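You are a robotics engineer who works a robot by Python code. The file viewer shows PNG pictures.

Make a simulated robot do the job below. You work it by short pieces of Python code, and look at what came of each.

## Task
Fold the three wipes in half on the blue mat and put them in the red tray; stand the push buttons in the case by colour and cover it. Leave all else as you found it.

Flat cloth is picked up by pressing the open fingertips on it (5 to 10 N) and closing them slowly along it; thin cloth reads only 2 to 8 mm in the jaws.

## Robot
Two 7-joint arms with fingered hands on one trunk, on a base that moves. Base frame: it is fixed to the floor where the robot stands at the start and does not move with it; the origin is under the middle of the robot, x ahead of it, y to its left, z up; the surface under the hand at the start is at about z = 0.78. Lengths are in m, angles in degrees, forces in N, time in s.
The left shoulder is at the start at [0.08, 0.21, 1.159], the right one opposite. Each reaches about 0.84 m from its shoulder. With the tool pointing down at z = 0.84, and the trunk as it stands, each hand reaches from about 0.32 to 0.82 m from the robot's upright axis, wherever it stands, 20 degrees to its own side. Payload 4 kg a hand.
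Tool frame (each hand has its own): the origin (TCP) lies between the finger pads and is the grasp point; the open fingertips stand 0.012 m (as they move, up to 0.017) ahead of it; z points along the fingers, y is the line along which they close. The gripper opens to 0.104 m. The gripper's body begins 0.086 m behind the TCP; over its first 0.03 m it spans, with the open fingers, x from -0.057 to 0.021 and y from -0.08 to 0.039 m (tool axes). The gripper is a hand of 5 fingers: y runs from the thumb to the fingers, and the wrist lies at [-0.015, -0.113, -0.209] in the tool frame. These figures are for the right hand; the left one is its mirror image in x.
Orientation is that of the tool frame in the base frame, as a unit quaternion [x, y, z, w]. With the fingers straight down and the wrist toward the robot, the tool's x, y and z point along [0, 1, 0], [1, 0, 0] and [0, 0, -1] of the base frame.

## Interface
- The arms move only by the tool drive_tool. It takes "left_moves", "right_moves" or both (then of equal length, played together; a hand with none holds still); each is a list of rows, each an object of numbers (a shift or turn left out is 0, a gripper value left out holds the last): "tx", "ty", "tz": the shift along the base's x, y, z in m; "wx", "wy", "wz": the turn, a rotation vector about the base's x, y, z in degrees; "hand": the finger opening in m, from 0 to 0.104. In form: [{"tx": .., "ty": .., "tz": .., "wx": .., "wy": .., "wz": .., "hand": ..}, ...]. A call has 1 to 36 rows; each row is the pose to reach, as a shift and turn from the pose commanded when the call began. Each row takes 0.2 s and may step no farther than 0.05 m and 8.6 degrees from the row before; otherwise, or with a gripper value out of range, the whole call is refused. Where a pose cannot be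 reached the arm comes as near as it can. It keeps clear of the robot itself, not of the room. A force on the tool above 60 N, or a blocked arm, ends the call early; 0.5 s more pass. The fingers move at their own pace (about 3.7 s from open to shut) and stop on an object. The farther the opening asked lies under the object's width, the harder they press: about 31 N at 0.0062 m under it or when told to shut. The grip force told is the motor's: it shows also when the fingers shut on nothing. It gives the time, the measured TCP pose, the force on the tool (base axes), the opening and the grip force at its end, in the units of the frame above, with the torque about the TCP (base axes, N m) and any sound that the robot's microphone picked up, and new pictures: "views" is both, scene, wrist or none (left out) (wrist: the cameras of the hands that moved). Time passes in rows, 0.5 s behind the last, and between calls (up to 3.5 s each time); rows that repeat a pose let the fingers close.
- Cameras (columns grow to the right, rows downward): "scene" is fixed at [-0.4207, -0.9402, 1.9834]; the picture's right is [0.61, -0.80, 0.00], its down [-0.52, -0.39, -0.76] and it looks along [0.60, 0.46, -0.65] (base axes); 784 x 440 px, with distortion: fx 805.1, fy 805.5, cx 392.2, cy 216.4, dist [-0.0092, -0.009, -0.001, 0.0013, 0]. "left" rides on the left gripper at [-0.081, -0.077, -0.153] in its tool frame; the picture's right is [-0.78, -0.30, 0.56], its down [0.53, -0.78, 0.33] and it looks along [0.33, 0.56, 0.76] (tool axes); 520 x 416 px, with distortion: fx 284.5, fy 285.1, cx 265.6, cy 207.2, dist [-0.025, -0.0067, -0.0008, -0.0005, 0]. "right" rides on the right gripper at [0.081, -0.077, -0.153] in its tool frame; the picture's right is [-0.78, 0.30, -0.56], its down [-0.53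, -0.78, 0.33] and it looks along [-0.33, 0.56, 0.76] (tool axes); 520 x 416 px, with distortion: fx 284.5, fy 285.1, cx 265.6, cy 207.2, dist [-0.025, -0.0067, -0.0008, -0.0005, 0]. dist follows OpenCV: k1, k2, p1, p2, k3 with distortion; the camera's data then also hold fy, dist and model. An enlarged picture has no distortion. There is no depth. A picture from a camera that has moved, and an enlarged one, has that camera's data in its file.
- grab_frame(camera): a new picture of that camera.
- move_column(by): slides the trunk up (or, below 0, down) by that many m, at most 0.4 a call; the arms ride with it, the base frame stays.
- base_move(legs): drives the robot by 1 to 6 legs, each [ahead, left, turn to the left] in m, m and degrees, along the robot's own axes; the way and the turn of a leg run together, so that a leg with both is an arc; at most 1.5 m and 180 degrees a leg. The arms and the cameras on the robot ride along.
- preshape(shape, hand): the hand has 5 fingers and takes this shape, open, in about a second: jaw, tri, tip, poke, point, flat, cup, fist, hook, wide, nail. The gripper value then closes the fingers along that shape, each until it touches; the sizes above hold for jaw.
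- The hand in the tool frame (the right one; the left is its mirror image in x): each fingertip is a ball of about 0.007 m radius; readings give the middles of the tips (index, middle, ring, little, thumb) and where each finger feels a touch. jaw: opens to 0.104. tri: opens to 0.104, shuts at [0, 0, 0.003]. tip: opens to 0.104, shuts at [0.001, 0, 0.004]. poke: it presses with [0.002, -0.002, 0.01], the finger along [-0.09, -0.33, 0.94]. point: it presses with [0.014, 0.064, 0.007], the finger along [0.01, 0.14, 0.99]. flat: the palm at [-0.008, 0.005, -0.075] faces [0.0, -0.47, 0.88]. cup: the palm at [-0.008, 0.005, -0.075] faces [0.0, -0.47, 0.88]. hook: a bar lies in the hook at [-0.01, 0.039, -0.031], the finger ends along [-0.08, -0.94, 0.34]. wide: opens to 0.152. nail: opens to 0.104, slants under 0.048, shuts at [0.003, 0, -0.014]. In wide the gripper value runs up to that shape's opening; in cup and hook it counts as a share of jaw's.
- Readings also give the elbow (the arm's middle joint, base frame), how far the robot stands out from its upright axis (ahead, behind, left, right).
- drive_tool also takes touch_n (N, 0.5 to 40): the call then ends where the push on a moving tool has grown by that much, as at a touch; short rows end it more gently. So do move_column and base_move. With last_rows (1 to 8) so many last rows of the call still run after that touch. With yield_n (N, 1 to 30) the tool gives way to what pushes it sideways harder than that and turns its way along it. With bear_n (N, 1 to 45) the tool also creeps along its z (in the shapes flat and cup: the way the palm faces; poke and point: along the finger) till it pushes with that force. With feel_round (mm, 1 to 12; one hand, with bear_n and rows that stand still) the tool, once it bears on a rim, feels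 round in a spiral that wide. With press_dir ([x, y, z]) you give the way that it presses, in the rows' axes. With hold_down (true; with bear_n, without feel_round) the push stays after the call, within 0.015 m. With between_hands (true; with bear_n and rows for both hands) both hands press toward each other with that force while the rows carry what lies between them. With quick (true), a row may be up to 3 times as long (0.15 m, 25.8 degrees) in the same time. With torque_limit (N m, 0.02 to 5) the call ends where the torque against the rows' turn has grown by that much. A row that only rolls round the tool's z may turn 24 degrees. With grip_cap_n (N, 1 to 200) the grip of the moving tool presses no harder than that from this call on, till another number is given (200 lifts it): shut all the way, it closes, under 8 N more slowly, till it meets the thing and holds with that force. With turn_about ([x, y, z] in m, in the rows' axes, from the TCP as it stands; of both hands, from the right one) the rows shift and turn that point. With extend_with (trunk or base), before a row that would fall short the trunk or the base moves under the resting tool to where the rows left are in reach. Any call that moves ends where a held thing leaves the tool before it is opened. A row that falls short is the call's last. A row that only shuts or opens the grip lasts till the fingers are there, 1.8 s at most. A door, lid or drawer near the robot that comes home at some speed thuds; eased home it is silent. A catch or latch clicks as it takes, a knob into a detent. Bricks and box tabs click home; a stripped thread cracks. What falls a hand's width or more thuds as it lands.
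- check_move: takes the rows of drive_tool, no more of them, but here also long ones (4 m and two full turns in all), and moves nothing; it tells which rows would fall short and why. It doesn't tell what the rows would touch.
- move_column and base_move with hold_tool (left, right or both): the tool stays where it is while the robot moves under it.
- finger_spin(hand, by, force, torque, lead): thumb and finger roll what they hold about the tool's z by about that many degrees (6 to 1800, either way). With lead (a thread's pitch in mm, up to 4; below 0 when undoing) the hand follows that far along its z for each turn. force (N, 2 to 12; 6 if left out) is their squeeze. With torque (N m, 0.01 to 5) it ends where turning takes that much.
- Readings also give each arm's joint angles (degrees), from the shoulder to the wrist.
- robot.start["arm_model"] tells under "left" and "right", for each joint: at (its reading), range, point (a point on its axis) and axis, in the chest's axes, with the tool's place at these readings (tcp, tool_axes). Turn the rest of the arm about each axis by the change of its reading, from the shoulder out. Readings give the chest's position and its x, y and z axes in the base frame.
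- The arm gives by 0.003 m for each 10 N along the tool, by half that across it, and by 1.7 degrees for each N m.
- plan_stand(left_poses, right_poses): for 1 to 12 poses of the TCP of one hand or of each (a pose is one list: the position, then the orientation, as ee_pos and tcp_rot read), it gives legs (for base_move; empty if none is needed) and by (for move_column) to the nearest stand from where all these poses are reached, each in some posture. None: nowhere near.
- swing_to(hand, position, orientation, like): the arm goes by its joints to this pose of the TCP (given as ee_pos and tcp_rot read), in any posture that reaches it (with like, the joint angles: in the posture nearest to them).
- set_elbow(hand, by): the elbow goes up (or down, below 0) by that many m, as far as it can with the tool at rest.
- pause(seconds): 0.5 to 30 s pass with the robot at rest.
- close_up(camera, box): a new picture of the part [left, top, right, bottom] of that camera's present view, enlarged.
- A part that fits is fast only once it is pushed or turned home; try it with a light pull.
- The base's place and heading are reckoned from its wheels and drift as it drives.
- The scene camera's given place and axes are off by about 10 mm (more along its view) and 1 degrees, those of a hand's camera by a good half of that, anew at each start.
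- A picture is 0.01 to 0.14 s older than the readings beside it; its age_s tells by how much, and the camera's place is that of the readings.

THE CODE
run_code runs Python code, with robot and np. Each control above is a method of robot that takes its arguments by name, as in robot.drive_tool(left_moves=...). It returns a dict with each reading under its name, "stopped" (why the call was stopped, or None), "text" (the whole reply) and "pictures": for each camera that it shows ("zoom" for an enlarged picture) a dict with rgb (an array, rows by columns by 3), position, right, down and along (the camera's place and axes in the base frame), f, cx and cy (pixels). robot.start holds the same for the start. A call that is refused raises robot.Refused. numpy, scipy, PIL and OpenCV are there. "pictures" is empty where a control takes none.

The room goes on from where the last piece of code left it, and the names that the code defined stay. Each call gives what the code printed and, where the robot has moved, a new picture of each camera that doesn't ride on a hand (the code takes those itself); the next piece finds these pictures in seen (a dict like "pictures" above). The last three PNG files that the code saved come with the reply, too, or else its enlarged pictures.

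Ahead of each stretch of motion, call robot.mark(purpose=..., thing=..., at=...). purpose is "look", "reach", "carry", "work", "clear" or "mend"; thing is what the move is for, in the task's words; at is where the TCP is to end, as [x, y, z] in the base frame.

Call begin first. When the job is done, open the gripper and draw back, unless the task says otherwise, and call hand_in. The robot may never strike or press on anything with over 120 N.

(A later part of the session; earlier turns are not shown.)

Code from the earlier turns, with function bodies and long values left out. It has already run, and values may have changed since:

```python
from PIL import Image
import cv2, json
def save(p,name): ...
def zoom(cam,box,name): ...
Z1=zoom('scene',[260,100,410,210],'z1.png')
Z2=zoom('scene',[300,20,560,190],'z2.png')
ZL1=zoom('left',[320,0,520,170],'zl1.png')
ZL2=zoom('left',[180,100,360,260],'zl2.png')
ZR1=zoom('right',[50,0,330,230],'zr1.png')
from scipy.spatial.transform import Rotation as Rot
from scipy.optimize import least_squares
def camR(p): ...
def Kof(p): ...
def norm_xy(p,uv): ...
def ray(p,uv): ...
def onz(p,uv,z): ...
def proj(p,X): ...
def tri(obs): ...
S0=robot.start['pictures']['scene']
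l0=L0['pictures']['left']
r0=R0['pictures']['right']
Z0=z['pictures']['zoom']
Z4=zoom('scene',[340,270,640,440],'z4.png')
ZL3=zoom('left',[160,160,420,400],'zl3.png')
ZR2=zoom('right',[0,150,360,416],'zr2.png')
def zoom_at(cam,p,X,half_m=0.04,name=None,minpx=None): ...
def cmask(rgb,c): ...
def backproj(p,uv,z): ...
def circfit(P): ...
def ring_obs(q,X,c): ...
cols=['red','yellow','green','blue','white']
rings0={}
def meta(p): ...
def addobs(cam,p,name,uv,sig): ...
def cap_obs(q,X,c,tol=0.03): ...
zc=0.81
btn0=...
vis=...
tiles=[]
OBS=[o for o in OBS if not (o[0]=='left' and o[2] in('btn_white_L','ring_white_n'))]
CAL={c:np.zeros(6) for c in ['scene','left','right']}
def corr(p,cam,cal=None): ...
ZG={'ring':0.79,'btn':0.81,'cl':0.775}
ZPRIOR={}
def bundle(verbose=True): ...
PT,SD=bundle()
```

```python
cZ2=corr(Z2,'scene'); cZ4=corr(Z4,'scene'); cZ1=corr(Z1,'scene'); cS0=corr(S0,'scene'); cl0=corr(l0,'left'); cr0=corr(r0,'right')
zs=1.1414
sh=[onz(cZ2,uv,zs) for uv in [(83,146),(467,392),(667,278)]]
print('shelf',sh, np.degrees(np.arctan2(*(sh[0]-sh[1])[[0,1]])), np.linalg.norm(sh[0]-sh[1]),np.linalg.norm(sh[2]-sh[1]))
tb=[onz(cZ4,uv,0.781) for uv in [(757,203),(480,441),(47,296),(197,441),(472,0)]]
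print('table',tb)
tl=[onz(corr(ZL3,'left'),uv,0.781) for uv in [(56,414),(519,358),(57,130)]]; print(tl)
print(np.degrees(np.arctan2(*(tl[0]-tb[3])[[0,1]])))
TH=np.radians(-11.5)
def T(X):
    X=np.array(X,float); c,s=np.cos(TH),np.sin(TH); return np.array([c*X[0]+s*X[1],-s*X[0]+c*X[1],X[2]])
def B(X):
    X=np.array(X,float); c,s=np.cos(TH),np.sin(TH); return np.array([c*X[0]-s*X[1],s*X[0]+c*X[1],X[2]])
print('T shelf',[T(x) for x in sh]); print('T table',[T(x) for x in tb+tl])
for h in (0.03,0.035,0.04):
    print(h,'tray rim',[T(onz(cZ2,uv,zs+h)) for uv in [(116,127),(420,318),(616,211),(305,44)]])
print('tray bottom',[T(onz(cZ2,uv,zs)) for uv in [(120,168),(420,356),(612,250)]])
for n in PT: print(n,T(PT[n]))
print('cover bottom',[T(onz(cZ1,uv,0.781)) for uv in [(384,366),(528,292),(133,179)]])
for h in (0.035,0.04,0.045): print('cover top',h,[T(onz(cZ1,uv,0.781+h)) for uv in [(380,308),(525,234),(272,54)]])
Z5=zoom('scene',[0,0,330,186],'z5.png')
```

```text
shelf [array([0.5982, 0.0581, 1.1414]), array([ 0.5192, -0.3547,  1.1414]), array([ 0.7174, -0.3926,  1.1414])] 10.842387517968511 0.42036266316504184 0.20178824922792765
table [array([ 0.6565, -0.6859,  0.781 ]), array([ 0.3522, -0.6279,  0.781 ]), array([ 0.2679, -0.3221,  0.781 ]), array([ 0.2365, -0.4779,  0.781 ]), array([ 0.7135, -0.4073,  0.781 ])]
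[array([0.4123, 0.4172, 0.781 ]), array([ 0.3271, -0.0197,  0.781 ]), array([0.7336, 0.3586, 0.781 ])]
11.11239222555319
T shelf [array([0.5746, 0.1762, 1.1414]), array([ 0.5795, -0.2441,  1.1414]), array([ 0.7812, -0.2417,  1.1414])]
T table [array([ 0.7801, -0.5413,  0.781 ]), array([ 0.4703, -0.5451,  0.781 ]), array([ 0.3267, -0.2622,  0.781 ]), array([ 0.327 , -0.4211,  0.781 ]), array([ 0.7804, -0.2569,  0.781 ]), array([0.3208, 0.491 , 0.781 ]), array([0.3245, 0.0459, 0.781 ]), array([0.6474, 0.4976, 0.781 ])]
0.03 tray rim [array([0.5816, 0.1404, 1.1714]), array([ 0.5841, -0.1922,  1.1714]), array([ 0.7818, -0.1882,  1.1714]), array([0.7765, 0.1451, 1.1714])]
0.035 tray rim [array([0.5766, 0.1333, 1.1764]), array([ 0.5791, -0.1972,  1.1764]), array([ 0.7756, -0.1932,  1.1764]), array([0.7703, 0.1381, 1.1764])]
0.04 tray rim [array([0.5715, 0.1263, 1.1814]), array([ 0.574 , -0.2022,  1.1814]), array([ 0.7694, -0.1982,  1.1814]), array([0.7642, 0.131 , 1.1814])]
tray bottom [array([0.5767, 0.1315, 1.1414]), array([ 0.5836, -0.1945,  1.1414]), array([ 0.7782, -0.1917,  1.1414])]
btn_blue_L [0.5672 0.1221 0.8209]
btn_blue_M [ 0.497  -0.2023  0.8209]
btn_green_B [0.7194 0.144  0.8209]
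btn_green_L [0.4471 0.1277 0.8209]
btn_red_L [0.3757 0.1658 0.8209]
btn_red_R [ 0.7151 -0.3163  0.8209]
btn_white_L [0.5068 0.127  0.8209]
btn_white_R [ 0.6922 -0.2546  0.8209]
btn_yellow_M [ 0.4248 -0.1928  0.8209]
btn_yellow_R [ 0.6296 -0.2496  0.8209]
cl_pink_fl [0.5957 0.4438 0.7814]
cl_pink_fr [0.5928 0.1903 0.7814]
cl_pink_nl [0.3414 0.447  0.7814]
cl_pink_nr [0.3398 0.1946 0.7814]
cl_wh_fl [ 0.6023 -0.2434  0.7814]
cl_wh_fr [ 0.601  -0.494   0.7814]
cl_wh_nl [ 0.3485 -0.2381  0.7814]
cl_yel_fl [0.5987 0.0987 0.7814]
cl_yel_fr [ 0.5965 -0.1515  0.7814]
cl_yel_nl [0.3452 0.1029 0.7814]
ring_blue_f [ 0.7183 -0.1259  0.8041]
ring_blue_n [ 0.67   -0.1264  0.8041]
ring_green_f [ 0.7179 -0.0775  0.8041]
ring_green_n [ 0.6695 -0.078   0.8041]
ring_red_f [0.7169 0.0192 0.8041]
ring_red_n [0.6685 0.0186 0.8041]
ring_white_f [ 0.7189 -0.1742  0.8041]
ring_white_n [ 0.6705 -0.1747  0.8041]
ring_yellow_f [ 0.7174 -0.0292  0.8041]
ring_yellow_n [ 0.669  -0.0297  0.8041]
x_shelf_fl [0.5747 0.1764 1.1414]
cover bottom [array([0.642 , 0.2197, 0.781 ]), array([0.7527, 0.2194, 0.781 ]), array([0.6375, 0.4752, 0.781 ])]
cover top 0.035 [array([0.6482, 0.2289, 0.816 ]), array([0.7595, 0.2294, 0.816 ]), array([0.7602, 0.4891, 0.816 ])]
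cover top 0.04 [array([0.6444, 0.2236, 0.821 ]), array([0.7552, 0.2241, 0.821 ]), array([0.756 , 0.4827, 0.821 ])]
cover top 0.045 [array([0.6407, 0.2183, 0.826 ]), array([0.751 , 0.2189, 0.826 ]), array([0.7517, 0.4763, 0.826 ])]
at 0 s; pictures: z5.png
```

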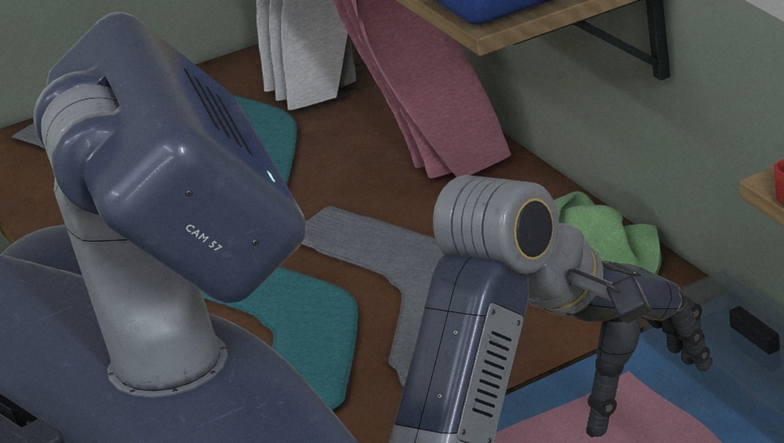

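```python
TH=np.radians(-11.0)
AM=robot.start['arm_model']
def fk(h,q,full=False):
    m=AM[h]; R=np.eye(3); t=np.zeros(3); pts=[];axs=[]
    for i in range(7):
        a=np.array(m['axis'][i]); a=a/np.linalg.norm(a); p=np.array(m['point'][i])
        pts.append(R@p+t); axs.append(R@a)
        Ri=Rot.from_rotvec(a*np.radians(q[i]-m['at'][i])).as_matrix()
        t=R@(p-Ri@p)+t; R=R@Ri
    P=R@np.array(m['tcp'])+t; Rt=R@np.array(m['tool_axes']).T
    return (P,Rt,np.array(pts),np.array(axs)) if full else (P,Rt)
R0m=np.array([[0,1,0],[1,0,0],[0,0,-1.]]).T
def Rtool(yaw=0,pitch=0,roll=0,th=None):
    # yaw about z from the table's depth axis; pitch>0: fingers point ahead; roll about the depth axis
    th=np.degrees(TH) if th is None else th
    return (Rot.from_euler('z',th+yaw,degrees=True)*Rot.from_euler('y',-pitch,degrees=True)*Rot.from_euler('x',roll,degrees=True)).as_matrix()@R0m
def ik(h,P,R,q0,w=0.02):
    lo,hi=np.array(AM[h]['range']).T
    def f(q):
        p,r=fk(h,q); return np.r_[(p-P)*1000,Rot.from_matrix(r@R.T).as_rotvec()*300,(q-q0)*w]
    s=least_squares(f,np.clip(q0,lo+3.1,hi-3.1),bounds=(lo+3,hi-3))
    return s.x,np.linalg.norm(s.fun[:3]),np.linalg.norm(s.fun[3:6])/300*57.3
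qn=np.array([45,30,-40,100,30,-90,0.])
for h in('left','right'):
    P,Rt,pts,axs=fk(h,qn,True); print(h,P,pts[3],pts[5]); print(Rt)
P,Rt,pts,axs=fk('right',AM['right']['at'],True)
print('upper',np.linalg.norm(pts[3]-pts[1]),'fore',np.linalg.norm(pts[5]-pts[3]))
for h,s in(('right',-1),):
  for x in (0.40,0.46,0.55,0.65,0.72,0.8):
    for y in (0.1,-0.08,-0.26):
      for pitch in (0,30):
        q,e,er=ik(h,np.array([x,y,0.79-1.159]),Rtool(20,pitch,th=0),qn)
        print(h,x,y,pitch,q.round(0),round(e,1),round(er,1),fk(h,q,True)[2][3].round(2))
```

```text
left [ 0.4996  0.2444 -0.3079] [ 0.1661  0.3172 -0.2676] [ 0.41    0.2964 -0.0931]
[[ 0.1262  0.9872 -0.098 ]
 [ 0.9852 -0.1363 -0.1041]
 [-0.1161 -0.0834 -0.9897]]
right [ 0.4997 -0.2416 -0.3072] [ 0.166  -0.3143 -0.2666] [ 0.41   -0.293  -0.0922]
[[-0.1261  0.9872 -0.098 ]
 [ 0.9856  0.1359  0.101 ]
 [ 0.113  -0.0838 -0.9901]]
upper 0.30067259602431345 fore 0.30070851334805937
right 0.4 0.1 0 [ -4.  27. -60.  96.  -3. -83.  46.] 0.0 0.0 [ 0.21 -0.22 -0.27]
right 0.4 0.1 30 [ 13.  -7. -66.  99. -52. -43.  51.] 0.0 0.0 [ 0.03 -0.22 -0.3 ]
right 0.4 -0.08 0 [ 32.  -4. -49. 116.  -0. -77.  -4.] 0.0 0.0 [ 0.04 -0.2  -0.3 ]
right 0.4 -0.08 30 [ 16. -31. -20. 116.  30. -27. -44.] 0.0 0.0 [-0.09 -0.17 -0.25]
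right 0.4 -0.26 0 [ 55.  -1. -29. 114.  25. -86. -41.] 0.0 0.0 [ 0.06 -0.2  -0.3 ]
right 0.4 -0.26 30 [ 61. -18. -12. 110.  61. -72. -79.] 0.0 0.0 [ 0.02 -0.12 -0.28]
right 0.46 0.1 0 [ -5.  34. -55.  86.   3. -77.  42.] 0.0 0.0 [ 0.24 -0.21 -0.26]
right 0.46 0.1 30 [ 10.  10. -67.  92. -41. -47.  56.] 0.0 0.0 [ 0.12 -0.23 -0.3 ]
right 0.46 -0.08 0 [ 33.  13. -55. 105.   8. -76.   5.] 0.0 0.0 [ 0.12 -0.25 -0.29]
right 0.46 -0.08 30 [ 28. -18. -31. 109.  26. -32. -38.] 0.0 0.0 [-0.02 -0.16 -0.28]
right 0.46 -0.26 0 [ 55.  12. -40. 104.  28. -81. -30.] 0.0 0.0 [ 0.1  -0.26 -0.3 ]
right 0.46 -0.26 30 [ 59.  -8. -21. 103.  58. -63. -71.] 0.0 0.0 [ 0.04 -0.16 -0.29]
right 0.55 0.1 0 [ -9.  45. -48.  67.  12. -68.  35.] 0.0 0.0 [ 0.28 -0.19 -0.22]
right 0.55 0.1 30 [  0.  24. -54.  79. -30. -41.  55.] 0.0 0.0 [ 0.19 -0.22 -0.28]
right 0.55 -0.08 0 [ 23.  31. -49.  86.  18. -70.   9.] 0.0 0.0 [ 0.21 -0.28 -0.26]
right 0.55 -0.08 30 [ 38.   4. -49.  94.  18. -31. -16.] 0.0 0.0 [ 0.08 -0.23 -0.3 ]
right 0.55 -0.26 0 [ 45.  30. -42.  85.  34. -72. -21.] 0.0 0.0 [ 0.17 -0.32 -0.27]
right 0.55 -0.26 30 [ 54.   9. -33.  89.  57. -50. -59.] 0.0 0.0 [ 0.09 -0.24 -0.3 ]
right 0.65 0.1 0 [-16.  60. -43.  36.  22. -53.  24.] 0.0 0.0 [ 0.32 -0.15 -0.16]
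right 0.65 0.1 30 [-10.  37. -41.  56. -22. -30.  51.] 0.0 0.0 [ 0.25 -0.19 -0.25]
right 0.65 -0.08 0 [ 11.  48. -43.  59.  27. -60.   5.] 0.0 0.0 [ 0.28 -0.26 -0.21]
right 0.65 -0.08 30 [ 23.  26. -45.  73.  20. -25.  -2.] 0.0 0.0 [ 0.18 -0.27 -0.27]
right 0.65 -0.26 0 [ 30.  47. -37.  57.  40. -62. -22.] 0.0 0.0 [ 0.25 -0.32 -0.21]
right 0.65 -0.26 30 [ 39.  28. -32.  67.  63. -38. -54.] 0.0 0.0 [ 0.17 -0.3  -0.27]
right 0.72 0.1 0 [-24.  73. -39.   5.  32. -38.  11.] 16.1 1.7 [ 0.34 -0.11 -0.1 ]
right 0.72 0.1 30 [-17.  50. -31.  33. -21. -18.  48.] 0.0 0.0 [ 0.29 -0.15 -0.21]
right 0.72 -0.08 0 [  2.  61. -37.  30.  35. -49.  -5.] 0.0 0.0 [ 0.33 -0.23 -0.16]
right 0.72 -0.08 30 [ 14.  40. -42.  53.  31. -18.  -5.] 0.0 0.0 [ 0.25 -0.27 -0.24]
right 0.72 -0.26 0 [ 18.  62. -31.  28.  45. -53. -31.] 0.0 0.0 [ 0.32 -0.3  -0.16]
right 0.72 -0.26 30 [ 26.  41. -22.  47.  69. -34. -63.] 0.0 0.0 [ 0.24 -0.29 -0.24]
right 0.8 0.1 0 [-21.  73. -41.   5.  35. -33.   8.] 72.1 6.9 [ 0.35 -0.12 -0.1 ]
right 0.8 0.1 30 [-21.  65. -41.   5. -34.  -4.  75.] 33.0 0.6 [ 0.33 -0.13 -0.14]
right 0.8 -0.08 0 [ -6.  72. -33.   5.  42. -37. -17.] 35.9 3.8 [ 0.36 -0.19 -0.11]
right 0.8 -0.08 30 [ -4.  59.  -9.  13.  75. -14. -71.] 0.1 0.0 [ 0.32 -0.2  -0.17]
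right 0.8 -0.26 0 [ 10.  72. -27.   5.  49. -42. -40.] 37.6 4.3 [ 0.35 -0.27 -0.11]
right 0.8 -0.26 30 [ 14.  63.   4.   5.  77. -31. -94.] 6.1 0.5 [ 0.33 -0.27 -0.15]
at 0 s; pictures: none, as the robot has not moved
```

```python
ST={'r':robot.start}
def pose(h,r=None):
    r=ST['r'] if r is None else r
    return np.array(r[h+'_ee_pos'],float),Rot.from_quat(r[h+'_tcp_rot']).as_matrix()
def row(P0,R0,P,R,hand=None):
    d=P-P0; w=np.degrees(Rot.from_matrix(R@R0.T).as_rotvec())
    o=dict(tx=float(d[0]),ty=float(d[1]),tz=float(d[2]),wx=float(w[0]),wy=float(w[1]),wz=float(w[2]))
    if hand is not None: o['hand']=float(hand)
    return o
PL,RL=pose('left');PR,RR=pose('right')
for yaw in (0,10,20,30):
  for s in (0.12,0.09,0.075,0.06):
    l=[row(PL,RL,B([0.45,0.2,0.95]),Rtool(-yaw),0.04),row(PL,RL,B([0.5,s,0.9]),Rtool(-yaw),0.04)]
    r=[row(PR,RR,B([0.45,-0.2,0.95]),Rtool(yaw),0.04),row(PR,RR,B([0.5,-s,0.9]),Rtool(yaw),0.04)]
    try: c=robot.check_move(left_moves=l,right_moves=r); print(yaw,s,c['text'])
    except robot.Refused as e: print(yaw,s,'refused',e)
print(c.keys())
```

```text
0 0.12 every row is in reach
left fingertips at the last pose, as now bent (base frame): [[0.568, 0.006, 0.898], [0.573, 0.023, 0.897], [0.577, 0.039, 0.901], [0.577, 0.055, 0.92], [0.455, 0.035, 0.898]]
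right fingertips at the last pose, as now bent (base frame): [[0.525, -0.217, 0.898], [0.523, -0.234, 0.897], [0.519, -0.251, 0.901], [0.515, -0.265, 0.92], [0.409, -0.201, 0.899]]
0 0.09 every row is in reach
left fingertips at the last pose, as now bent (base frame): [[0.563, -0.023, 0.898], [0.567, -0.007, 0.897], [0.571, 0.01, 0.901], [0.571, 0.025, 0.92], [0.449, 0.005, 0.898]]
right fingertips at the last pose, as now bent (base frame): [[0.531, -0.188, 0.898], [0.528, -0.205, 0.897], [0.525, -0.222, 0.901], [0.52, -0.236, 0.92], [0.415, -0.172, 0.899]]
0 0.075 every row is in reach
left fingertips at the last pose, as now bent (base frame): [[0.56, -0.038, 0.898], [0.564, -0.021, 0.897], [0.568, -0.005, 0.901], [0.568, 0.011, 0.92], [0.446, -0.009, 0.898]]
right fingertips at the last pose, as now bent (base frame): [[0.534, -0.173, 0.898], [0.531, -0.19, 0.897], [0.528, -0.207, 0.901], [0.523, -0.221, 0.92], [0.418, -0.157, 0.899]]
0 0.06 every row is in reach
left fingertips at the last pose, as now bent (base frame): [[0.557, -0.052, 0.898], [0.561, -0.036, 0.897], [0.565, -0.019, 0.901], [0.565, -0.004, 0.92], [0.443, -0.024, 0.898]]
right fingertips at the last pose, as now bent (base frame): [[0.536, -0.159, 0.898], [0.534, -0.175, 0.897], [0.531, -0.192, 0.901], [0.526, -0.206, 0.92], [0.421, -0.142, 0.899]]
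10 0.12 every row is in reach
left fingertips at the last pose, as now bent (base frame): [[0.565, -0.003, 0.898], [0.572, 0.013, 0.897], [0.579, 0.028, 0.901], [0.581, 0.043, 0.92], [0.458, 0.045, 0.898]]
right fingertips at the last pose, as now bent (base frame): [[0.525, -0.207, 0.898], [0.526, -0.224, 0.897], [0.525, -0.241, 0.901], [0.523, -0.256, 0.92], [0.408, -0.211, 0.899]]
10 0.09 every row is in reach
left fingertips at the last pose, as now bent (base frame): [[0.559, -0.032, 0.898], [0.566, -0.017, 0.897], [0.573, -0.001, 0.901], [0.576, 0.014, 0.92], [0.452, 0.015, 0.898]]
right fingertips at the last pose, as now bent (base frame): [[0.531, -0.178, 0.898], [0.531, -0.195, 0.897], [0.531, -0.212, 0.901], [0.529, -0.227, 0.92], [0.414, -0.182, 0.899]]
10 0.075 every row is in reach
left fingertips at the last pose, as now bent (base frame): [[0.556, -0.047, 0.898], [0.563, -0.032, 0.897], [0.57, -0.016, 0.901], [0.573, -0.001, 0.92], [0.449, 0.0, 0.898]]
right fingertips at the last pose, as now bent (base frame): [[0.534, -0.163, 0.898], [0.534, -0.18, 0.897], [0.534, -0.197, 0.901], [0.532, -0.212, 0.92], [0.417, -0.167, 0.899]]
10 0.06 every row is in reach
left fingertips at the last pose, as now bent (base frame): [[0.553, -0.062, 0.898], [0.56, -0.046, 0.897], [0.567, -0.031, 0.901], [0.57, -0.016, 0.92], [0.446, -0.014, 0.898]]
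right fingertips at the last pose, as now bent (base frame): [[0.537, -0.148, 0.898], [0.537, -0.165, 0.897], [0.537, -0.182, 0.901], [0.535, -0.197, 0.92], [0.419, -0.152, 0.899]]
20 0.12 every row is in reach
left fingertips at the last pose, as now bent (base frame): [[0.559, -0.012, 0.898], [0.569, 0.002, 0.897], [0.578, 0.017, 0.901], [0.584, 0.031, 0.92], [0.462, 0.054, 0.898]]
right fingertips at the last pose, as now bent (base frame): [[0.523, -0.197, 0.898], [0.527, -0.214, 0.897], [0.53, -0.231, 0.901], [0.53, -0.246, 0.92], [0.409, -0.221, 0.899]]
20 0.09 every row is in reach
left fingertips at the last pose, as now bent (base frame): [[0.554, -0.041, 0.898], [0.563, -0.027, 0.897], [0.573, -0.013, 0.901], [0.578, 0.001, 0.92], [0.456, 0.024, 0.898]]
right fingertips at the last pose, as now bent (base frame): [[0.529, -0.168, 0.898], [0.533, -0.185, 0.897], [0.535, -0.201, 0.901], [0.536, -0.216, 0.92], [0.414, -0.192, 0.899]]
20 0.075 every row is in reach
left fingertips at the last pose, as now bent (base frame): [[0.551, -0.056, 0.898], [0.56, -0.042, 0.897], [0.57, -0.028, 0.901], [0.575, -0.013, 0.92], [0.453, 0.01, 0.898]]
right fingertips at the last pose, as now bent (base frame): [[0.532, -0.153, 0.898], [0.536, -0.17, 0.897], [0.538, -0.187, 0.901], [0.539, -0.202, 0.92], [0.417, -0.177, 0.899]]
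20 0.06 every row is in reach
left fingertips at the last pose, as now bent (base frame): [[0.548, -0.07, 0.898], [0.557, -0.056, 0.897], [0.567, -0.042, 0.901], [0.572, -0.028, 0.92], [0.451, -0.005, 0.898]]
right fingertips at the last pose, as now bent (base frame): [[0.535, -0.138, 0.898], [0.538, -0.155, 0.897], [0.541, -0.172, 0.901], [0.541, -0.187, 0.92], [0.42, -0.163, 0.899]]
30 0.12 every row is in reach
left fingertips at the last pose, as now bent (base frame): [[0.552, -0.019, 0.898], [0.564, -0.007, 0.897], [0.576, 0.005, 0.901], [0.584, 0.019, 0.92], [0.468, 0.062, 0.898]]
right fingertips at the last pose, as now bent (base frame): [[0.52, -0.188, 0.898], [0.526, -0.204, 0.897], [0.532, -0.22, 0.901], [0.535, -0.234, 0.92], [0.411, -0.231, 0.899]]
30 0.09 every row is in reach
left fingertips at the last pose, as now bent (base frame): [[0.547, -0.049, 0.898], [0.559, -0.036, 0.897], [0.571, -0.024, 0.901], [0.578, -0.011, 0.92], [0.462, 0.033, 0.898]]
right fingertips at the last pose, as now bent (base frame): [[0.526, -0.158, 0.898], [0.532, -0.174, 0.897], [0.538, -0.19, 0.901], [0.54, -0.205, 0.92], [0.417, -0.202, 0.899]]
30 0.075 every row is in reach
left fingertips at the last pose, as now bent (base frame): [[0.544, -0.063, 0.898], [0.556, -0.051, 0.897], [0.568, -0.039, 0.901], [0.575, -0.026, 0.92], [0.459, 0.018, 0.898]]
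right fingertips at the last pose, as now bent (base frame): [[0.528, -0.144, 0.898], [0.535, -0.159, 0.897], [0.54, -0.175, 0.901], [0.543, -0.19, 0.92], [0.42, -0.187, 0.899]]
30 0.06 every row is in reach
left fingertips at the last pose, as now bent (base frame): [[0.541, -0.078, 0.898], [0.553, -0.066, 0.897], [0.565, -0.054, 0.901], [0.572, -0.04, 0.92], [0.457, 0.003, 0.898]]
right fingertips at the last pose, as now bent (base frame): [[0.531, -0.129, 0.898], [0.538, -0.145, 0.897], [0.543, -0.161, 0.901], [0.546, -0.176, 0.92], [0.423, -0.173, 0.899]]
dict_keys(['stopped', 'text', 'every row is in reach', 'left fingertips at the last pose, as now bent (base frame)', 'right fingertips at the last pose, as now bent (base frame)', 'pictures'])
at 0 s; pictures: scene
```

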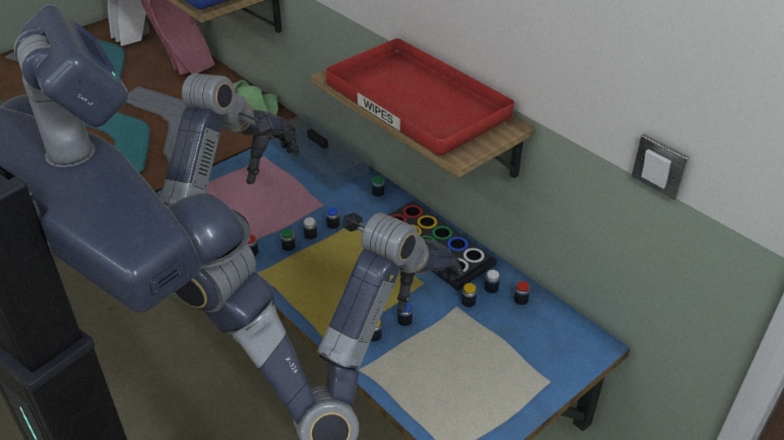

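```python
from scipy.interpolate import PchipInterpolator
CMD={}
def sync(r=None,hands=('left','right')):
    if r is not None: ST['r']=r
    for h in hands: CMD[h]=pose(h)
sync(robot.start)
GAP={'left':0.104,'right':0.104}
def brief(r):
    s='t=%.1f stopped=%s'%(r['t'],r['stopped'])
    for h in('left','right'):
        if h+'_ee_pos' in r:
            s+='\n %s T%s F%s gap %.4f grip %.1f q%s'%(h,T(t2w(r[h+'_ee_pos'])).round(4),np.array(r[h+'_force']),r[h+'_finger_gap'],r[h+'_grasp_force'],np.round(r[h+'_joint angles']).astype(int))
    print(s)
STAND={0:np.zeros(3)}; SC={0:np.zeros(2)}; CUR={'s':0}
def Rz(a): return Rot.from_euler('z',a).as_matrix()
def t2w(P,s=None):
    s=CUR['s'] if s is None else s; d=STAND[s]; c=np.array([*SC[s],0])
    return Rz(d[2])@(np.array(P,float)-c)+c+np.array([d[0],d[1],0])
def w2t(P,s=None):
    s=CUR['s'] if s is None else s; d=STAND[s]; c=np.array([*SC[s],0])
    return Rz(-d[2])@(np.array(P,float)-c-np.array([d[0],d[1],0]))+c
def W(u,v,z,yaw=0,pitch=0,roll=0,hand=None):
    return (w2t(B([u,v,z])),Rz(-STAND[CUR['s']][2])@Rtool(yaw,pitch,roll),hand)
def plan(ways,v=0.035,w=6.0,n=None,ease=True):
    hs=list(ways); K=len(ways[hs[0]]); D={}
    for h in hs:
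        P0,R0=CMD[h]; g=GAP[h]; a=[np.r_[0,0,0,0,0,0,g]]
        for P,R,hd in ways[h]:
            g=g if hd is None else hd
            a.append(np.r_[P-P0,np.degrees(Rot.from_matrix(R@R0.T).as_rotvec()),g])
        D[h]=np.array(a)
    c=[max(max(np.linalg.norm(D[h][k+1,:3]-D[h][k,:3])/v,np.linalg.norm(D[h][k+1,3:6]-D[h][k,3:6])/w,1e-3) for h in hs) for k in range(K)]
    s=np.r_[0,np.cumsum(c)]; tot=s[-1]
    n=n or int(np.ceil(tot))+(2 if ease else 0)
    while True:
        sp=np.ones(n)
        if ease and n>=4: sp[0]=sp[-1]=0.35; sp[1]=sp[-2]=0.75
        tt=np.cumsum(sp)/sp.sum()*tot; out={}; ok=True
        for h in hs:
            Y=PchipInterpolator(s,D[h],axis=0)(tt) if K>1 else D[h][0]+np.outer(tt/tot,D[h][1]-D[h][0])
            d=np.diff(np.vstack([D[h][0],Y]),axis=0)
            if np.linalg.norm(d[:,:3],axis=1).max()>0.049 or np.linalg.norm(d[:,3:6],axis=1).max()>8.4: ok=False
            use=any(x[2] is not None for x in ways[h])
            out[h]=[dict(tx=float(y[0]),ty=float(y[1]),tz=float(y[2]),wx=float(y[3]),wy=float(y[4]),wz=float(y[5]),**({'hand':float(np.clip(y[6],0,0.104))} if use else {})) for y in Y]
        if ok: return out
        n+=1
def run_rows(rows,quiet=False,**kw):
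    r=robot.drive_tool(**{h+'_moves':rows[h] for h in rows},**kw); ST['r']={**ST['r'],**r}
    for h in rows:
        y=rows[h][-1]; P0,R0=CMD[h]
        for x in rows[h]:
            if 'hand' in x: GAP[h]=x['hand']
        if r['stopped'] or 'bear_n' in kw or 'yield_n' in kw: CMD[h]=pose(h)
        else: CMD[h]=(P0+np.array([y.get('tx',0),y.get('ty',0),y.get('tz',0)]),Rot.from_rotvec(np.radians([y.get('wx',0),y.get('wy',0),y.get('wz',0)])).as_matrix()@R0)
    if not quiet: brief(ST['r'])
    return r
def check(rows):
    c=robot.check_move(**{h+'_moves':rows[h] for h in rows}); ok='every row is in reach' in c['text']
    if not ok: print(c['text'])
    return ok
def go(left=None,right=None,v=0.035,w=6.0,n=None,ease=True,chk=True,**kw):
    ways={h:x for h,x in(('left',left),('right',right)) if x is not None}
    rows=plan(ways,v,w,n,ease)
    if chk and not check(rows): raise RuntimeError('out of reach')
    return run_rows(rows,**kw)
def leg_to(u,v,head=0.0):
    x,y,hd=ST['r']['robot x, y, heading']; tgt=w2t(B([u,v,0])); th=np.radians(np.degrees(TH)+head-hd)-STAND[CUR['s']][2]
    d=(Rz(-np.radians(hd))@(tgt-np.array([x,y,0])))[:2]
    if abs(th)>1e-4:
        V=np.array([[np.sin(th),-(1-np.cos(th))],[1-np.cos(th),np.sin(th)]])/th; d=np.linalg.solve(V,d)
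    return [float(d[0]),float(d[1]),float(np.degrees(th))]
print(leg_to(-0.07,0.147))
for n in PT:
    if n[:2] in('cl','bt'): print(n,T(PT[n]))
# left swing seen from the stand
q0=np.array(AM['left']['at']); ch=np.array([-0.07,0.147-0.008,1.159])
q1,e,er=ik('left',np.array([0.47,0.06,0.90])-ch,Rtool(-12,0,0,th=0),np.array([40,30,-50,100,10,-85,20.])); print(q1,e,er)
for a in np.linspace(0,1,11):
    P,Rt,pts,_=fk('left',q0+(q1-q0)*a,True); print(round(a,1),(P+ch).round(3),(pts[3]+ch).round(3),(pts[5]+ch).round(3),Rt[:,2].round(2))
```

```text
[-0.05716266084452112, 0.14678549802336868, -11.0]
btn_blue_L [0.5682 0.1171 0.8209]
btn_blue_M [ 0.4952 -0.2067  0.8209]
btn_green_B [0.7206 0.1377 0.8209]
btn_green_L [0.4482 0.1238 0.8209]
btn_red_L [0.3771 0.1625 0.8209]
btn_red_R [ 0.7123 -0.3225  0.8209]
btn_white_L [0.5079 0.1226 0.8209]
btn_white_R [ 0.69   -0.2606  0.8209]
btn_yellow_M [ 0.4231 -0.1965  0.8209]
btn_yellow_R [ 0.6273 -0.2551  0.8209]
cl_pink_fl [0.5996 0.4385 0.7814]
cl_pink_fr [0.5945 0.1852 0.7814]
cl_pink_nl [0.3453 0.444  0.7814]
cl_pink_nr [0.3415 0.1916 0.7814]
cl_wh_fl [ 0.6001 -0.2487  0.7814]
cl_wh_fr [ 0.5966 -0.4993  0.7814]
cl_wh_nl [ 0.3464 -0.2411  0.7814]
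cl_yel_fl [0.5996 0.0935 0.7814]
cl_yel_fr [ 0.5952 -0.1567  0.7814]
cl_yel_nl [0.3461 0.0999 0.7814]
[ -7.2661  53.4878 -47.6968  78.8987  14.1888 -88.275   42.6741] 0.006558084056775496 0.0010288991913454326
0.0 [0.354 0.157 1.038] [0.045 0.077 1.039] [0.24  0.172 1.247] [ 0. -0. -1.]
0.1 [0.393 0.139 1.083] [0.08  0.089 1.03 ] [0.246 0.166 1.269] [ 0.17 -0.06 -0.98]
0.2 [0.421 0.119 1.121] [0.113 0.105 1.021] [0.25  0.156 1.283] [ 0.3  -0.1  -0.95]
0.3 [0.44  0.096 1.148] [0.143 0.126 1.012] [0.255 0.143 1.291] [ 0.39 -0.12 -0.91]
0.4 [0.453 0.072 1.158] [0.17  0.15  1.005] [0.262 0.128 1.29 ] [ 0.45 -0.14 -0.88]
0.5 [0.462 0.05  1.151] [0.193 0.177 0.997] [0.272 0.112 1.28 ] [ 0.46 -0.15 -0.88]
0.6 [0.47  0.031 1.126] [0.211 0.207 0.991] [0.286 0.098 1.261] [ 0.43 -0.14 -0.89]
0.7 [0.476 0.022 1.085] [0.226 0.238 0.985] [0.303 0.089 1.234] [ 0.37 -0.12 -0.92]
0.8 [0.48  0.022 1.031] [0.235 0.271 0.979] [0.322 0.084 1.199] [ 0.27 -0.08 -0.96]
0.9 [0.478 0.035 0.968] [0.241 0.303 0.974] [0.343 0.087 1.157] [ 0.15 -0.04 -0.99]
1.0 [0.47 0.06 0.9 ] [0.241 0.336 0.97 ] [0.362 0.098 1.109] [ 0. -0. -1.]
at 0 s; pictures: none, as the robot has not moved
```

```python
robot.mark(purpose='reach',thing='yellow wipe',at=[float(x) for x in B([0.472,0.055,0.80])])
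r=robot.base_move(legs=[leg_to(-0.07,0.147)])
CUR['s']=1; STAND[1]=np.zeros(3); SC[1]=np.array(r['robot x, y, heading'][:2])
sync(r); brief(r); print(r['robot x, y, heading'],r['chest position'])
def grab(cam,name=None):
    p=robot.grab_frame(camera=cam)['pictures'][cam]
    if name: save(p,name)
    return p
l1=grab('left','l.png'); r1=grab('right','r.png')
```

```text
t=1.8 stopped=None
 left T[0.3574 0.1499 1.0364] F[ 0.4  0.6 -0.3] gap 0.1037 grip 0.0 q[-79  69  50 111 -68 -98 -15]
 right T[ 0.3433 -0.2216  0.9383] F[-1.1 -1.8 -1.6] gap 0.1037 grip 0.1 q[ 80  42 -54 119  46 -98   3]
[-0.0441, 0.1446, -11.1] [-0.0419, 0.1447, 1.1587]
at 2 s; pictures: scene, l.png, r.png
```

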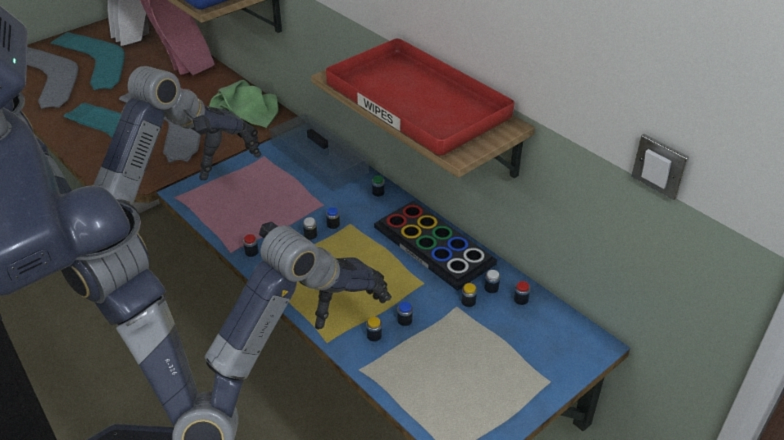

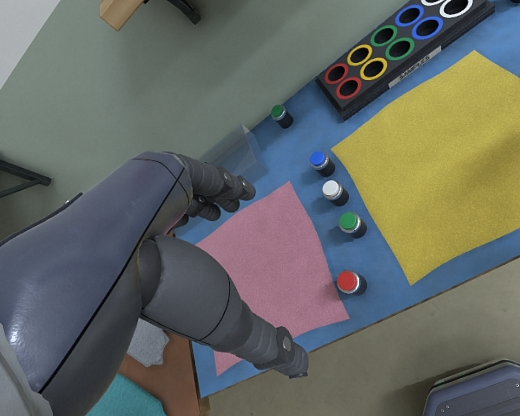

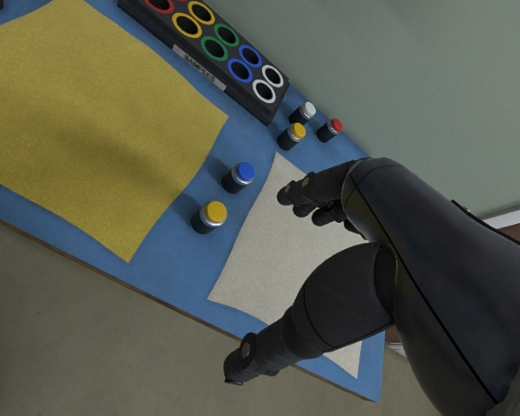

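```python
def meta(p):
    m={k:v for k,v in p.items() if k!='rgb'}; m.setdefault('stand',CUR['s']); return m
for o in OBS: o[1].setdefault('stand',0)
for p in (l0,r0,ZL1,ZL2,ZL3,ZR1,ZR2): p['stand']=0
def corr(p,cam):
    c=CAL[cam]; R=camR(p); U,_,Vt=np.linalg.svd(R); R=U@Vt
    R2=Rot.from_rotvec(c[3:]).as_matrix().T@R; pos=np.array(p['position'])+c[:3]@R
    if cam!='scene':
        s=p.get('stand',CUR['s']); pos=t2w(pos,s); R2=R2@Rz(STAND[s][2]).T
    q=dict(p); q['position']=pos; q['right'],q['down'],q['along']=R2; return q
def grab(cam,name=None):
    p=robot.grab_frame(camera=cam)['pictures'][cam]; p['stand']=CUR['s']
    if name: save(p,name)
    return p
SHOT={'n':0}
def bundle(verbose=True):
    names=sorted({o[2] for o in OBS}); cams=['scene','left','right']; gs=list(ZG); ss=[s for s in STAND if s!=0]
    shots=sorted({o[1].get('shot',(o[0],tuple(np.round(o[1]['position'],4)))) for o in OBS if o[0]!='scene'},key=str)
    x0=[CAL[c] for c in cams]+[[ZG[g] for g in gs]]+[STAND[s] for s in ss]+[np.zeros(6*len(shots))]
    ks=18+len(gs); kh=ks+3*len(ss); k=kh+6*len(shots); idx={}
    for n in names:
        ob=[o for o in OBS if o[2]==n]; g=n.split('_')[0]
        def rr(o):
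            p=corr(o[1],o[0]); d=np.array([*o[3],1])@camR(p); return p['position'],d/np.linalg.norm(d)
        if g in ZG:
            o,d=rr(ob[0]); X=o+d*(ZG[g]-o[2])/d[2]; x0.append(X[:2]); idx[n]=(k,k+1,18+gs.index(g)); k+=2
        else:
            A=np.zeros((3,3));b=np.zeros(3)
            for oo in ob:
                o,d=rr(oo);M=np.eye(3)-np.outer(d,d);A+=M;b+=M@o
            x0.append(np.linalg.solve(A,b)); idx[n]=(k,k+1,k+2); k+=3
    x0=np.concatenate(x0)
    PI=np.array([idx[o[2]] for o in OBS]); CI=np.array([cams.index(o[0]) for o in OBS])
    Rs=np.array([(lambda u:u[0]@u[2])(np.linalg.svd(camR(o[1]))) for o in OBS]); ts=np.array([o[1]['position'] for o in OBS],float)
    SI=np.array([0 if o[0]=='scene' or o[1]['stand']==0 else 1+ss.index(o[1]['stand']) for o in OBS])
    HI=np.array([0 if o[0]=='scene' else 1+shots.index(o[1].get('shot',(o[0],tuple(np.round(o[1]['position'],4))))) for o in OBS])
    C=np.array([[0,0,0]]+[[*SC[s],0] for s in ss],float); XY=np.array([o[3] for o in OBS]); SG=np.array([o[4] for o in OBS])
    def res(x,det=False):
        X=x[PI]; S=np.vstack([np.zeros(3),x[ks:kh].reshape(-1,3)])[SI]; c=C[SI]
        Y=X-c; Y[:,:2]-=S[:,:2]; ca,sa=np.cos(S[:,2]),np.sin(S[:,2])
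        Y=np.c_[ca*Y[:,0]+sa*Y[:,1],-sa*Y[:,0]+ca*Y[:,1],Y[:,2]]+c
        H=np.vstack([np.zeros(6),x[kh:kh+6*len(shots)].reshape(-1,6)]); cal=x[:18].reshape(3,6)
        dR=Rot.from_rotvec(cal[:,3:]).as_matrix().transpose(0,2,1)
        Xc=np.einsum('nij,nj->ni',dR[CI],np.einsum('nij,nj->ni',Rs,Y-ts)-cal[CI,:3]-H[HI,:3])
        Xc=Xc-np.cross(H[HI,3:],Xc)
        r=(Xc[:,:2]/Xc[:,2:]-XY)/SG[:,None]
        if det: return r
        r=[r.ravel(),x[0:3]/[0.008,0.008,0.02],x[3:6]/np.radians(0.7)]
        for i in (1,2): r+=[x[6*i:6*i+3]/[0.004,0.004,0.007],x[6*i+3:6*i+6]/np.radians(0.4)]
        r+=[(x[ks:kh].reshape(-1,3)/[0.015,0.015,np.radians(1.2)]).ravel(),(H[1:]/([0.0005]*3+[np.radians(0.08)]*3)).ravel()]
        r.append([(x[18+gs.index(g)]-zz)/s for g,(zz,s) in ZPRIOR.items()])
        return np.concatenate(r)
    s=least_squares(res,x0,loss='soft_l1',f_scale=2.0,x_scale=0.001,max_nfev=40)
    x=s.x
    for i,c in enumerate(cams): CAL[c]=x[6*i:6*i+6].copy()
    for i,g in enumerate(gs): ZG[g]=float(x[18+i])
    for i,q in enumerate(ss): STAND[q]=x[ks+3*i:ks+3*i+3].copy()
    sd=np.sqrt(np.diag(np.linalg.pinv(s.jac.T@s.jac)))
    for n in names: PT[n]=x[list(idx[n])].copy()
    if verbose:
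        for i,c in enumerate(cams): print(c,(CAL[c][:3]*1000).round(1),np.degrees(CAL[c][3:]).round(2),'sd',(sd[6*i:6*i+3]*1000).round(1),np.degrees(sd[6*i+3:6*i+6]).round(2))
        print({g:round(v,4) for g,v in ZG.items()},sd[18:18+len(gs)],{q:(STAND[q]*[1000,1000,57.3]).round(2) for q in ss}); rr=res(x,True); print('rms',np.sqrt((rr**2).mean()))
        for o,e in zip(OBS,rr):
            if np.abs(e).max()>2.5: print('  big',o[0],o[2],e)
GONE=set()
def inview(cp,X,m=12):
    if np.dot(X-cp['position'],cp['along'])<0.05: return False
    d=X-cp['position']
    if np.dot(d,cp['along'])/np.linalg.norm(d)<0.6: return False
    uv=proj(cp,X)[0]; H,Wd=cp['rgb'].shape[:2]; return m<uv[0]<Wd-m and m<uv[1]<H-m
def observe(cam,p=None,tol=0.012,kinds=('ring','btn')):
    p=p or grab(cam); cp=corr(p,cam); got=[]
    for n,X in list(PT.items()):
        k=n.split('_')[0]
        if k not in kinds or n in GONE or not inview(cp,X): continue
        q=zoom_at(cam,cp,X); cq=corr(q,cam); c=n.split('_')[1]
        if k=='ring':
            b=ring_obs(cq,X,c)
            if b and b[0]<tol and b[3]<0.0003: addobs(cam,q,n,proj(cq,[*b[1],X[2]])[0],0.0005 if cam!='scene' else 0.0002); got.append((n,round(b[0]*1000,1)))
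        else:
            b=cap_obs(cq,X,c,tol)
            if b and b[4]>0.975 and b[3]>0.0098: addobs(cam,q,n,b[1],0.0015 if cam!='scene' else 0.0005); got.append((n,round(b[0]*1000,1)))
    print(cam,got)
OBS[:]=[o for o in OBS if not(o[0]=='right' and o[2]=='btn_white_R')]
observe('left',tol=0.02); observe('right',tol=0.02); observe('scene')
bundle()
S1=grab('scene')
Za=zoom('scene',[240,205,440,345],'za.png'); Zb=zoom('scene',[150,130,340,265],'zb.png'); Zc=zoom('left',[310,30,520,300],'zc.png')
```

```text
left [('btn_blue_L', np.float64(5.7)), ('btn_green_B', np.float64(6.3)), ('btn_green_L', np.float64(5.3)), ('btn_red_L', np.float64(4.7)), ('ring_blue_f', np.float64(6.1)), ('ring_blue_n', np.float64(5.9)), ('ring_green_f', np.float64(6.1)), ('ring_green_n', np.float64(5.9)), ('ring_red_f', np.float64(6.2)), ('ring_red_n', np.float64(6.0)), ('ring_yellow_f', np.float64(6.1)), ('ring_yellow_n', np.float64(5.9))]
right [('btn_blue_M', np.float64(5.7)), ('btn_red_R', np.float64(5.5)), ('btn_yellow_M', np.float64(4.9)), ('btn_yellow_R', np.float64(5.3)), ('ring_blue_f', np.float64(6.1)), ('ring_blue_n', np.float64(5.9)), ('ring_green_f', np.float64(6.2)), ('ring_green_n', np.float64(5.9)), ('ring_white_f', np.float64(6.1)), ('ring_white_n', np.float64(5.9)), ('ring_yellow_n', np.float64(6.0))]
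scene [('btn_blue_L', np.float64(0.3)), ('btn_blue_M', np.float64(0.1)), ('btn_green_B', np.float64(0.1)), ('btn_red_L', np.float64(0.8)), ('btn_red_R', np.float64(0.2)), ('btn_white_L', np.float64(0.3)), ('btn_yellow_R', np.float64(0.2)), ('ring_blue_f', np.float64(0.1)), ('ring_blue_n', np.float64(0.1)), ('ring_green_f', np.float64(0.2)), ('ring_green_n', np.float64(0.1)), ('ring_red_f', np.float64(0.2)), ('ring_red_n', np.float64(0.2)), ('ring_white_f', np.float64(0.1)), ('ring_white_n', np.float64(0.2)), ('ring_yellow_f', np.float64(0.0)), ('ring_yellow_n', np.float64(0.2))]
scene [-7.6  2.7 -9.5] [ 0.1  -0.17 -0.32] sd [ 6.1  4.8 18.1] [0.14 0.21 0.2 ]
left [ 1.3 -2.  -0.8] [ 0.04  0.25 -0.  ] sd [3.3 3.1 4.5] [0.21 0.21 0.22]
right [-0.7 -1.1 -0.5] [ 0.52 -0.1  -0.09] sd [3.1 3.1 4.6] [0.21 0.16 0.2 ]
{'ring': 0.8043, 'btn': 0.8211, 'cl': 0.7816} [0.0067 0.0065 0.0069] {1: array([-0.46,  3.14,  0.23])}
rms 0.15534203724765677
at 2 s; pictures: za.png, zb.png, zc.png
```

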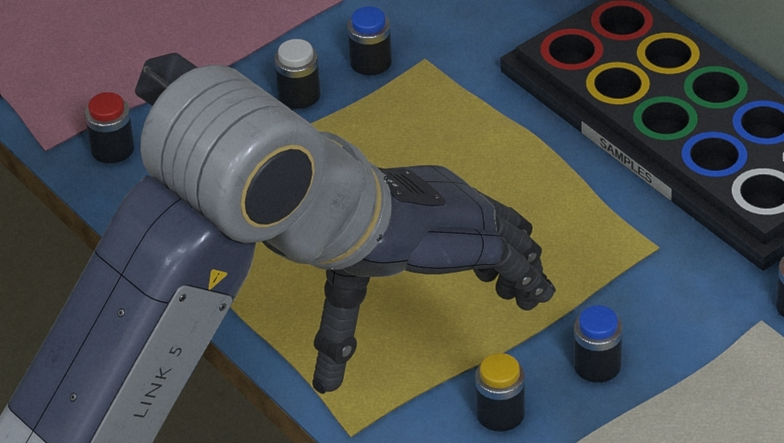

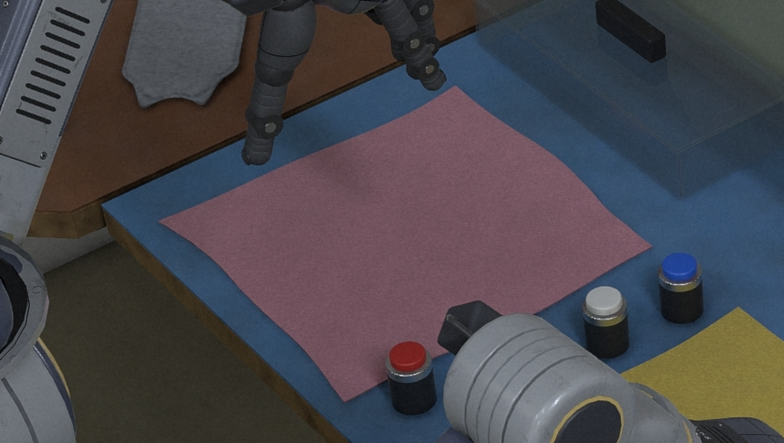

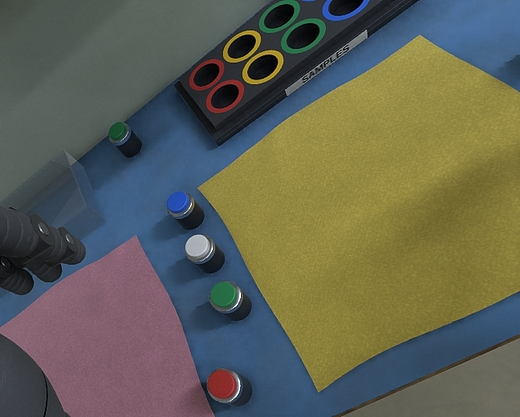

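```python
cZa=corr(Za,'scene'); cZb=corr(Zb,'scene')
for p,n,uv in [(Za,'cl_yel_fl',(425,59)),(Za,'cl_yel_fr',(659,248)),(Za,'cl_yel_nr',(351,436)),(Zb,'cl_pink_nl',(159,221)),(Zb,'cl_pink_nr',(344,402)),(Zb,'cl_pink_fl',(456,86)),(Zb,'cl_pink_fr',(652,246))]: addobs('scene',p,n,uv,0.0005)
for n,uv in [('cl_yel_fl',(198,187.5)),('cl_yel_fr',(419,35)),('cl_yel_nl',(318,392)),('cl_pink_fr',(136,236))]: addobs('left',Zc,n,uv,0.002)
for n,uv in [('cl_yel_nr',(128,262)),('cl_yel_fr',(228.5,118)),('cl_wh_nl',(207,299)),('cl_wh_fl',(275.5,152)),('cl_wh_nr',(358,379))]: addobs('right',r1,n,uv,0.003)
bundle(False)
for n in PT:
    if n[:2]=='cl': print(n,T(PT[n]))
robot.mark(purpose='reach',thing='yellow wipe',at=[float(x) for x in W(0.473,0.055,0.795)[0]])
r=go(left=[W(0.473,0.055,0.86,-13,hand=0.045)],right=[W(0.469,-0.126,0.86,13,hand=0.045)],n=12)
print(r['left_elbow'],r['right_elbow'],r['left_fingertips'],r['right_fingertips'])
l2=grab('left','l.png'); r2=grab('right','r.png')
```

```text
cl_pink_fl [0.6    0.4382 0.7813]
cl_pink_fr [0.5949 0.1857 0.7813]
cl_pink_nl [0.3456 0.4434 0.7813]
cl_pink_nr [0.3416 0.192  0.7813]
cl_wh_fl [ 0.6006 -0.2485  0.7813]
cl_wh_fr [ 0.5975 -0.4987  0.7813]
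cl_wh_nl [ 0.3468 -0.2413  0.7813]
cl_yel_fl [0.5999 0.0935 0.7813]
cl_yel_fr [ 0.5958 -0.1567  0.7813]
cl_yel_nl [0.3463 0.1003 0.7813]
cl_wh_nr [ 0.3434 -0.4954  0.7813]
cl_yel_nr [ 0.343  -0.1497  0.7813]
t=5.4 stopped=None
 left T[0.4725 0.0552 0.8603] F[3.  0.  1.5] gap 0.0446 grip 0.1 q[-70  56  63  77 -45 -68  -7]
 right T[ 0.4687 -0.126   0.8603] F[-1.   0.9 -0.7] gap 0.0443 grip 0.0 q[ 57  43 -60  96  39 -77   2]
[0.096, 0.093, 0.983] [0.053, -0.266, 0.933] [[-0.0058, 0.0306, 0.0045], [0.0107, 0.03, 0.0046], [0.0267, 0.0301, 0.0001], [0.0431, 0.0319, -0.0114], [0.0001, -0.0299, 0.003]] [[0.0052, 0.029, 0.0041], [-0.0105, 0.0301, 0.0033], [-0.0266, 0.0308, 0.0005], [-0.0435, 0.0323, -0.0123], [-0.0005, -0.0306, 0.0022]]
at 5 s; pictures: scene, l.png, r.png
```

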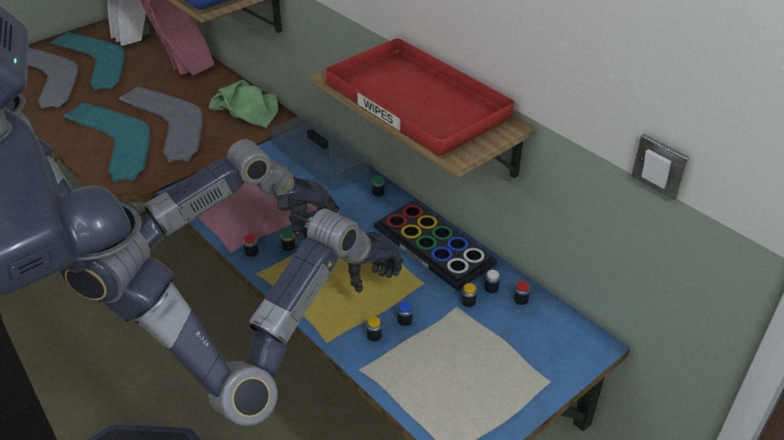

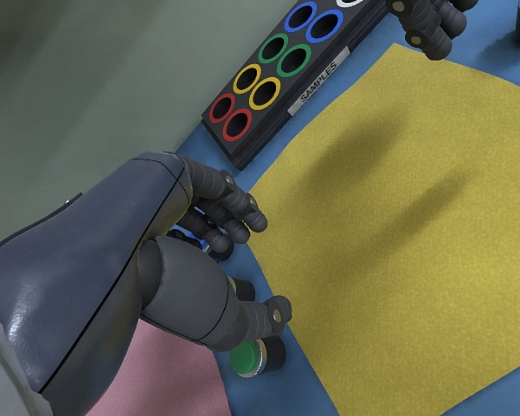

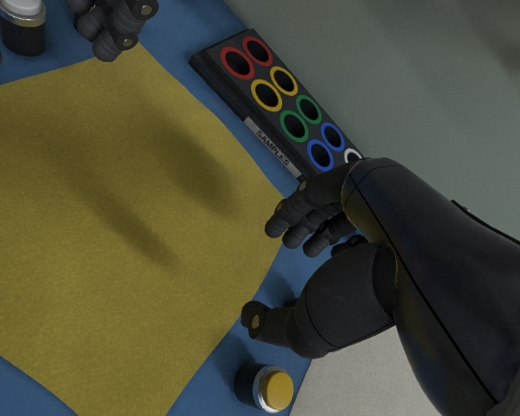

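```python
observe('left'); observe('right'); bundle()
for n in PT:
    if n[:6]=='cl_yel' or n[:3]=='btn': print(n,T(PT[n]))
def tips(h,r=None):
    r=r or ST['r']; P,R=pose(h,r); return np.array([t2w(P+R@np.array(t)) for t in r[h+'_fingertips']])
for h in('left','right'): print(h,np.array([T(x) for x in tips(h)]))
def overlay(p,cam,pts,name,rad=0.007):
    cp=corr(p,cam); im=p['rgb'].copy()
    for X in pts:
        uv=proj(cp,X)[0]; d=np.dot(X-cp['position'],cp['along']); cv2.circle(im,tuple(int(round(x)) for x in uv),max(2,int(rad/d*cp['f'])),(255,0,255),1)
    Image.fromarray(im).save(name)
q=zoom('scene',[270,170,430,300],'a.png'); overlay(q,'scene',np.vstack([tips('left'),tips('right')]),'a.png')
q=zoom('left',[170,160,370,380],'b.png'); overlay(q,'left',tips('left'),'b.png')
q=zoom('right',[190,170,390,390],'c.png'); overlay(q,'right',tips('right'),'c.png')
```

```text
left [('btn_green_L', np.float64(2.6)), ('ring_blue_f', np.float64(0.5)), ('ring_blue_n', np.float64(0.5)), ('ring_green_f', np.float64(0.7)), ('ring_green_n', np.float64(0.6)), ('ring_red_f', np.float64(1.1)), ('ring_red_n', np.float64(1.1)), ('ring_yellow_f', np.float64(0.9)), ('ring_yellow_n', np.float64(0.8))]
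right [('ring_blue_f', np.float64(1.1)), ('ring_blue_n', np.float64(0.9)), ('ring_green_f', np.float64(1.0)), ('ring_green_n', np.float64(0.8)), ('ring_red_f', np.float64(1.1)), ('ring_red_n', np.float64(0.8)), ('ring_yellow_f', np.float64(1.0)), ('ring_yellow_n', np.float64(0.7))]
scene [-9.   1.9  1.5] [ 0.1  -0.2  -0.32] sd [5.2 4.3 5.3] [0.12 0.19 0.16]
left [ 0.6 -1.5 -0.7] [0.05 0.33 0.02] sd [2.5 2.4 3.7] [0.16 0.14 0.18]
right [-1.8 -2.  -1.7] [ 0.51 -0.14 -0.11] sd [2.6 2.2 3.7] [0.17 0.14 0.17]
{'ring': 0.8072, 'btn': 0.8238, 'cl': 0.7841} [0.0041 0.0041 0.0041] {1: array([0.16, 2.2 , 0.23])}
rms 0.26226344922225386
btn_blue_L [0.5662 0.1164 0.8238]
btn_blue_M [ 0.494  -0.2052  0.8238]
btn_green_B [0.7173 0.1368 0.8238]
btn_green_L [0.4466 0.1231 0.8238]
btn_red_L [0.3767 0.1616 0.8238]
btn_red_R [ 0.7095 -0.3194  0.8238]
btn_white_L [0.5061 0.1214 0.8238]
btn_white_R [ 0.6877 -0.2582  0.8238]
btn_yellow_M [ 0.4224 -0.1949  0.8238]
btn_yellow_R [ 0.625  -0.2527  0.8238]
cl_yel_fl [0.5975 0.0932 0.7841]
cl_yel_fr [ 0.5935 -0.1552  0.7841]
cl_yel_nl [0.3459 0.1001 0.7841]
cl_yel_nr [ 0.3426 -0.1483  0.7841]
left [[0.5017 0.0419 0.8557]
 [0.5048 0.0581 0.8557]
 [0.5086 0.0736 0.8603]
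 [0.514  0.0891 0.8719]
 [0.4441 0.0614 0.8573]]
right [[ 0.4964 -0.1151  0.8564]
 [ 0.501  -0.1302  0.8572]
 [ 0.5053 -0.1457  0.86  ]
 [ 0.5104 -0.1619  0.8728]
 [ 0.4396 -0.134   0.8579]]
at 5 s; pictures: a.png, b.png, c.png
```

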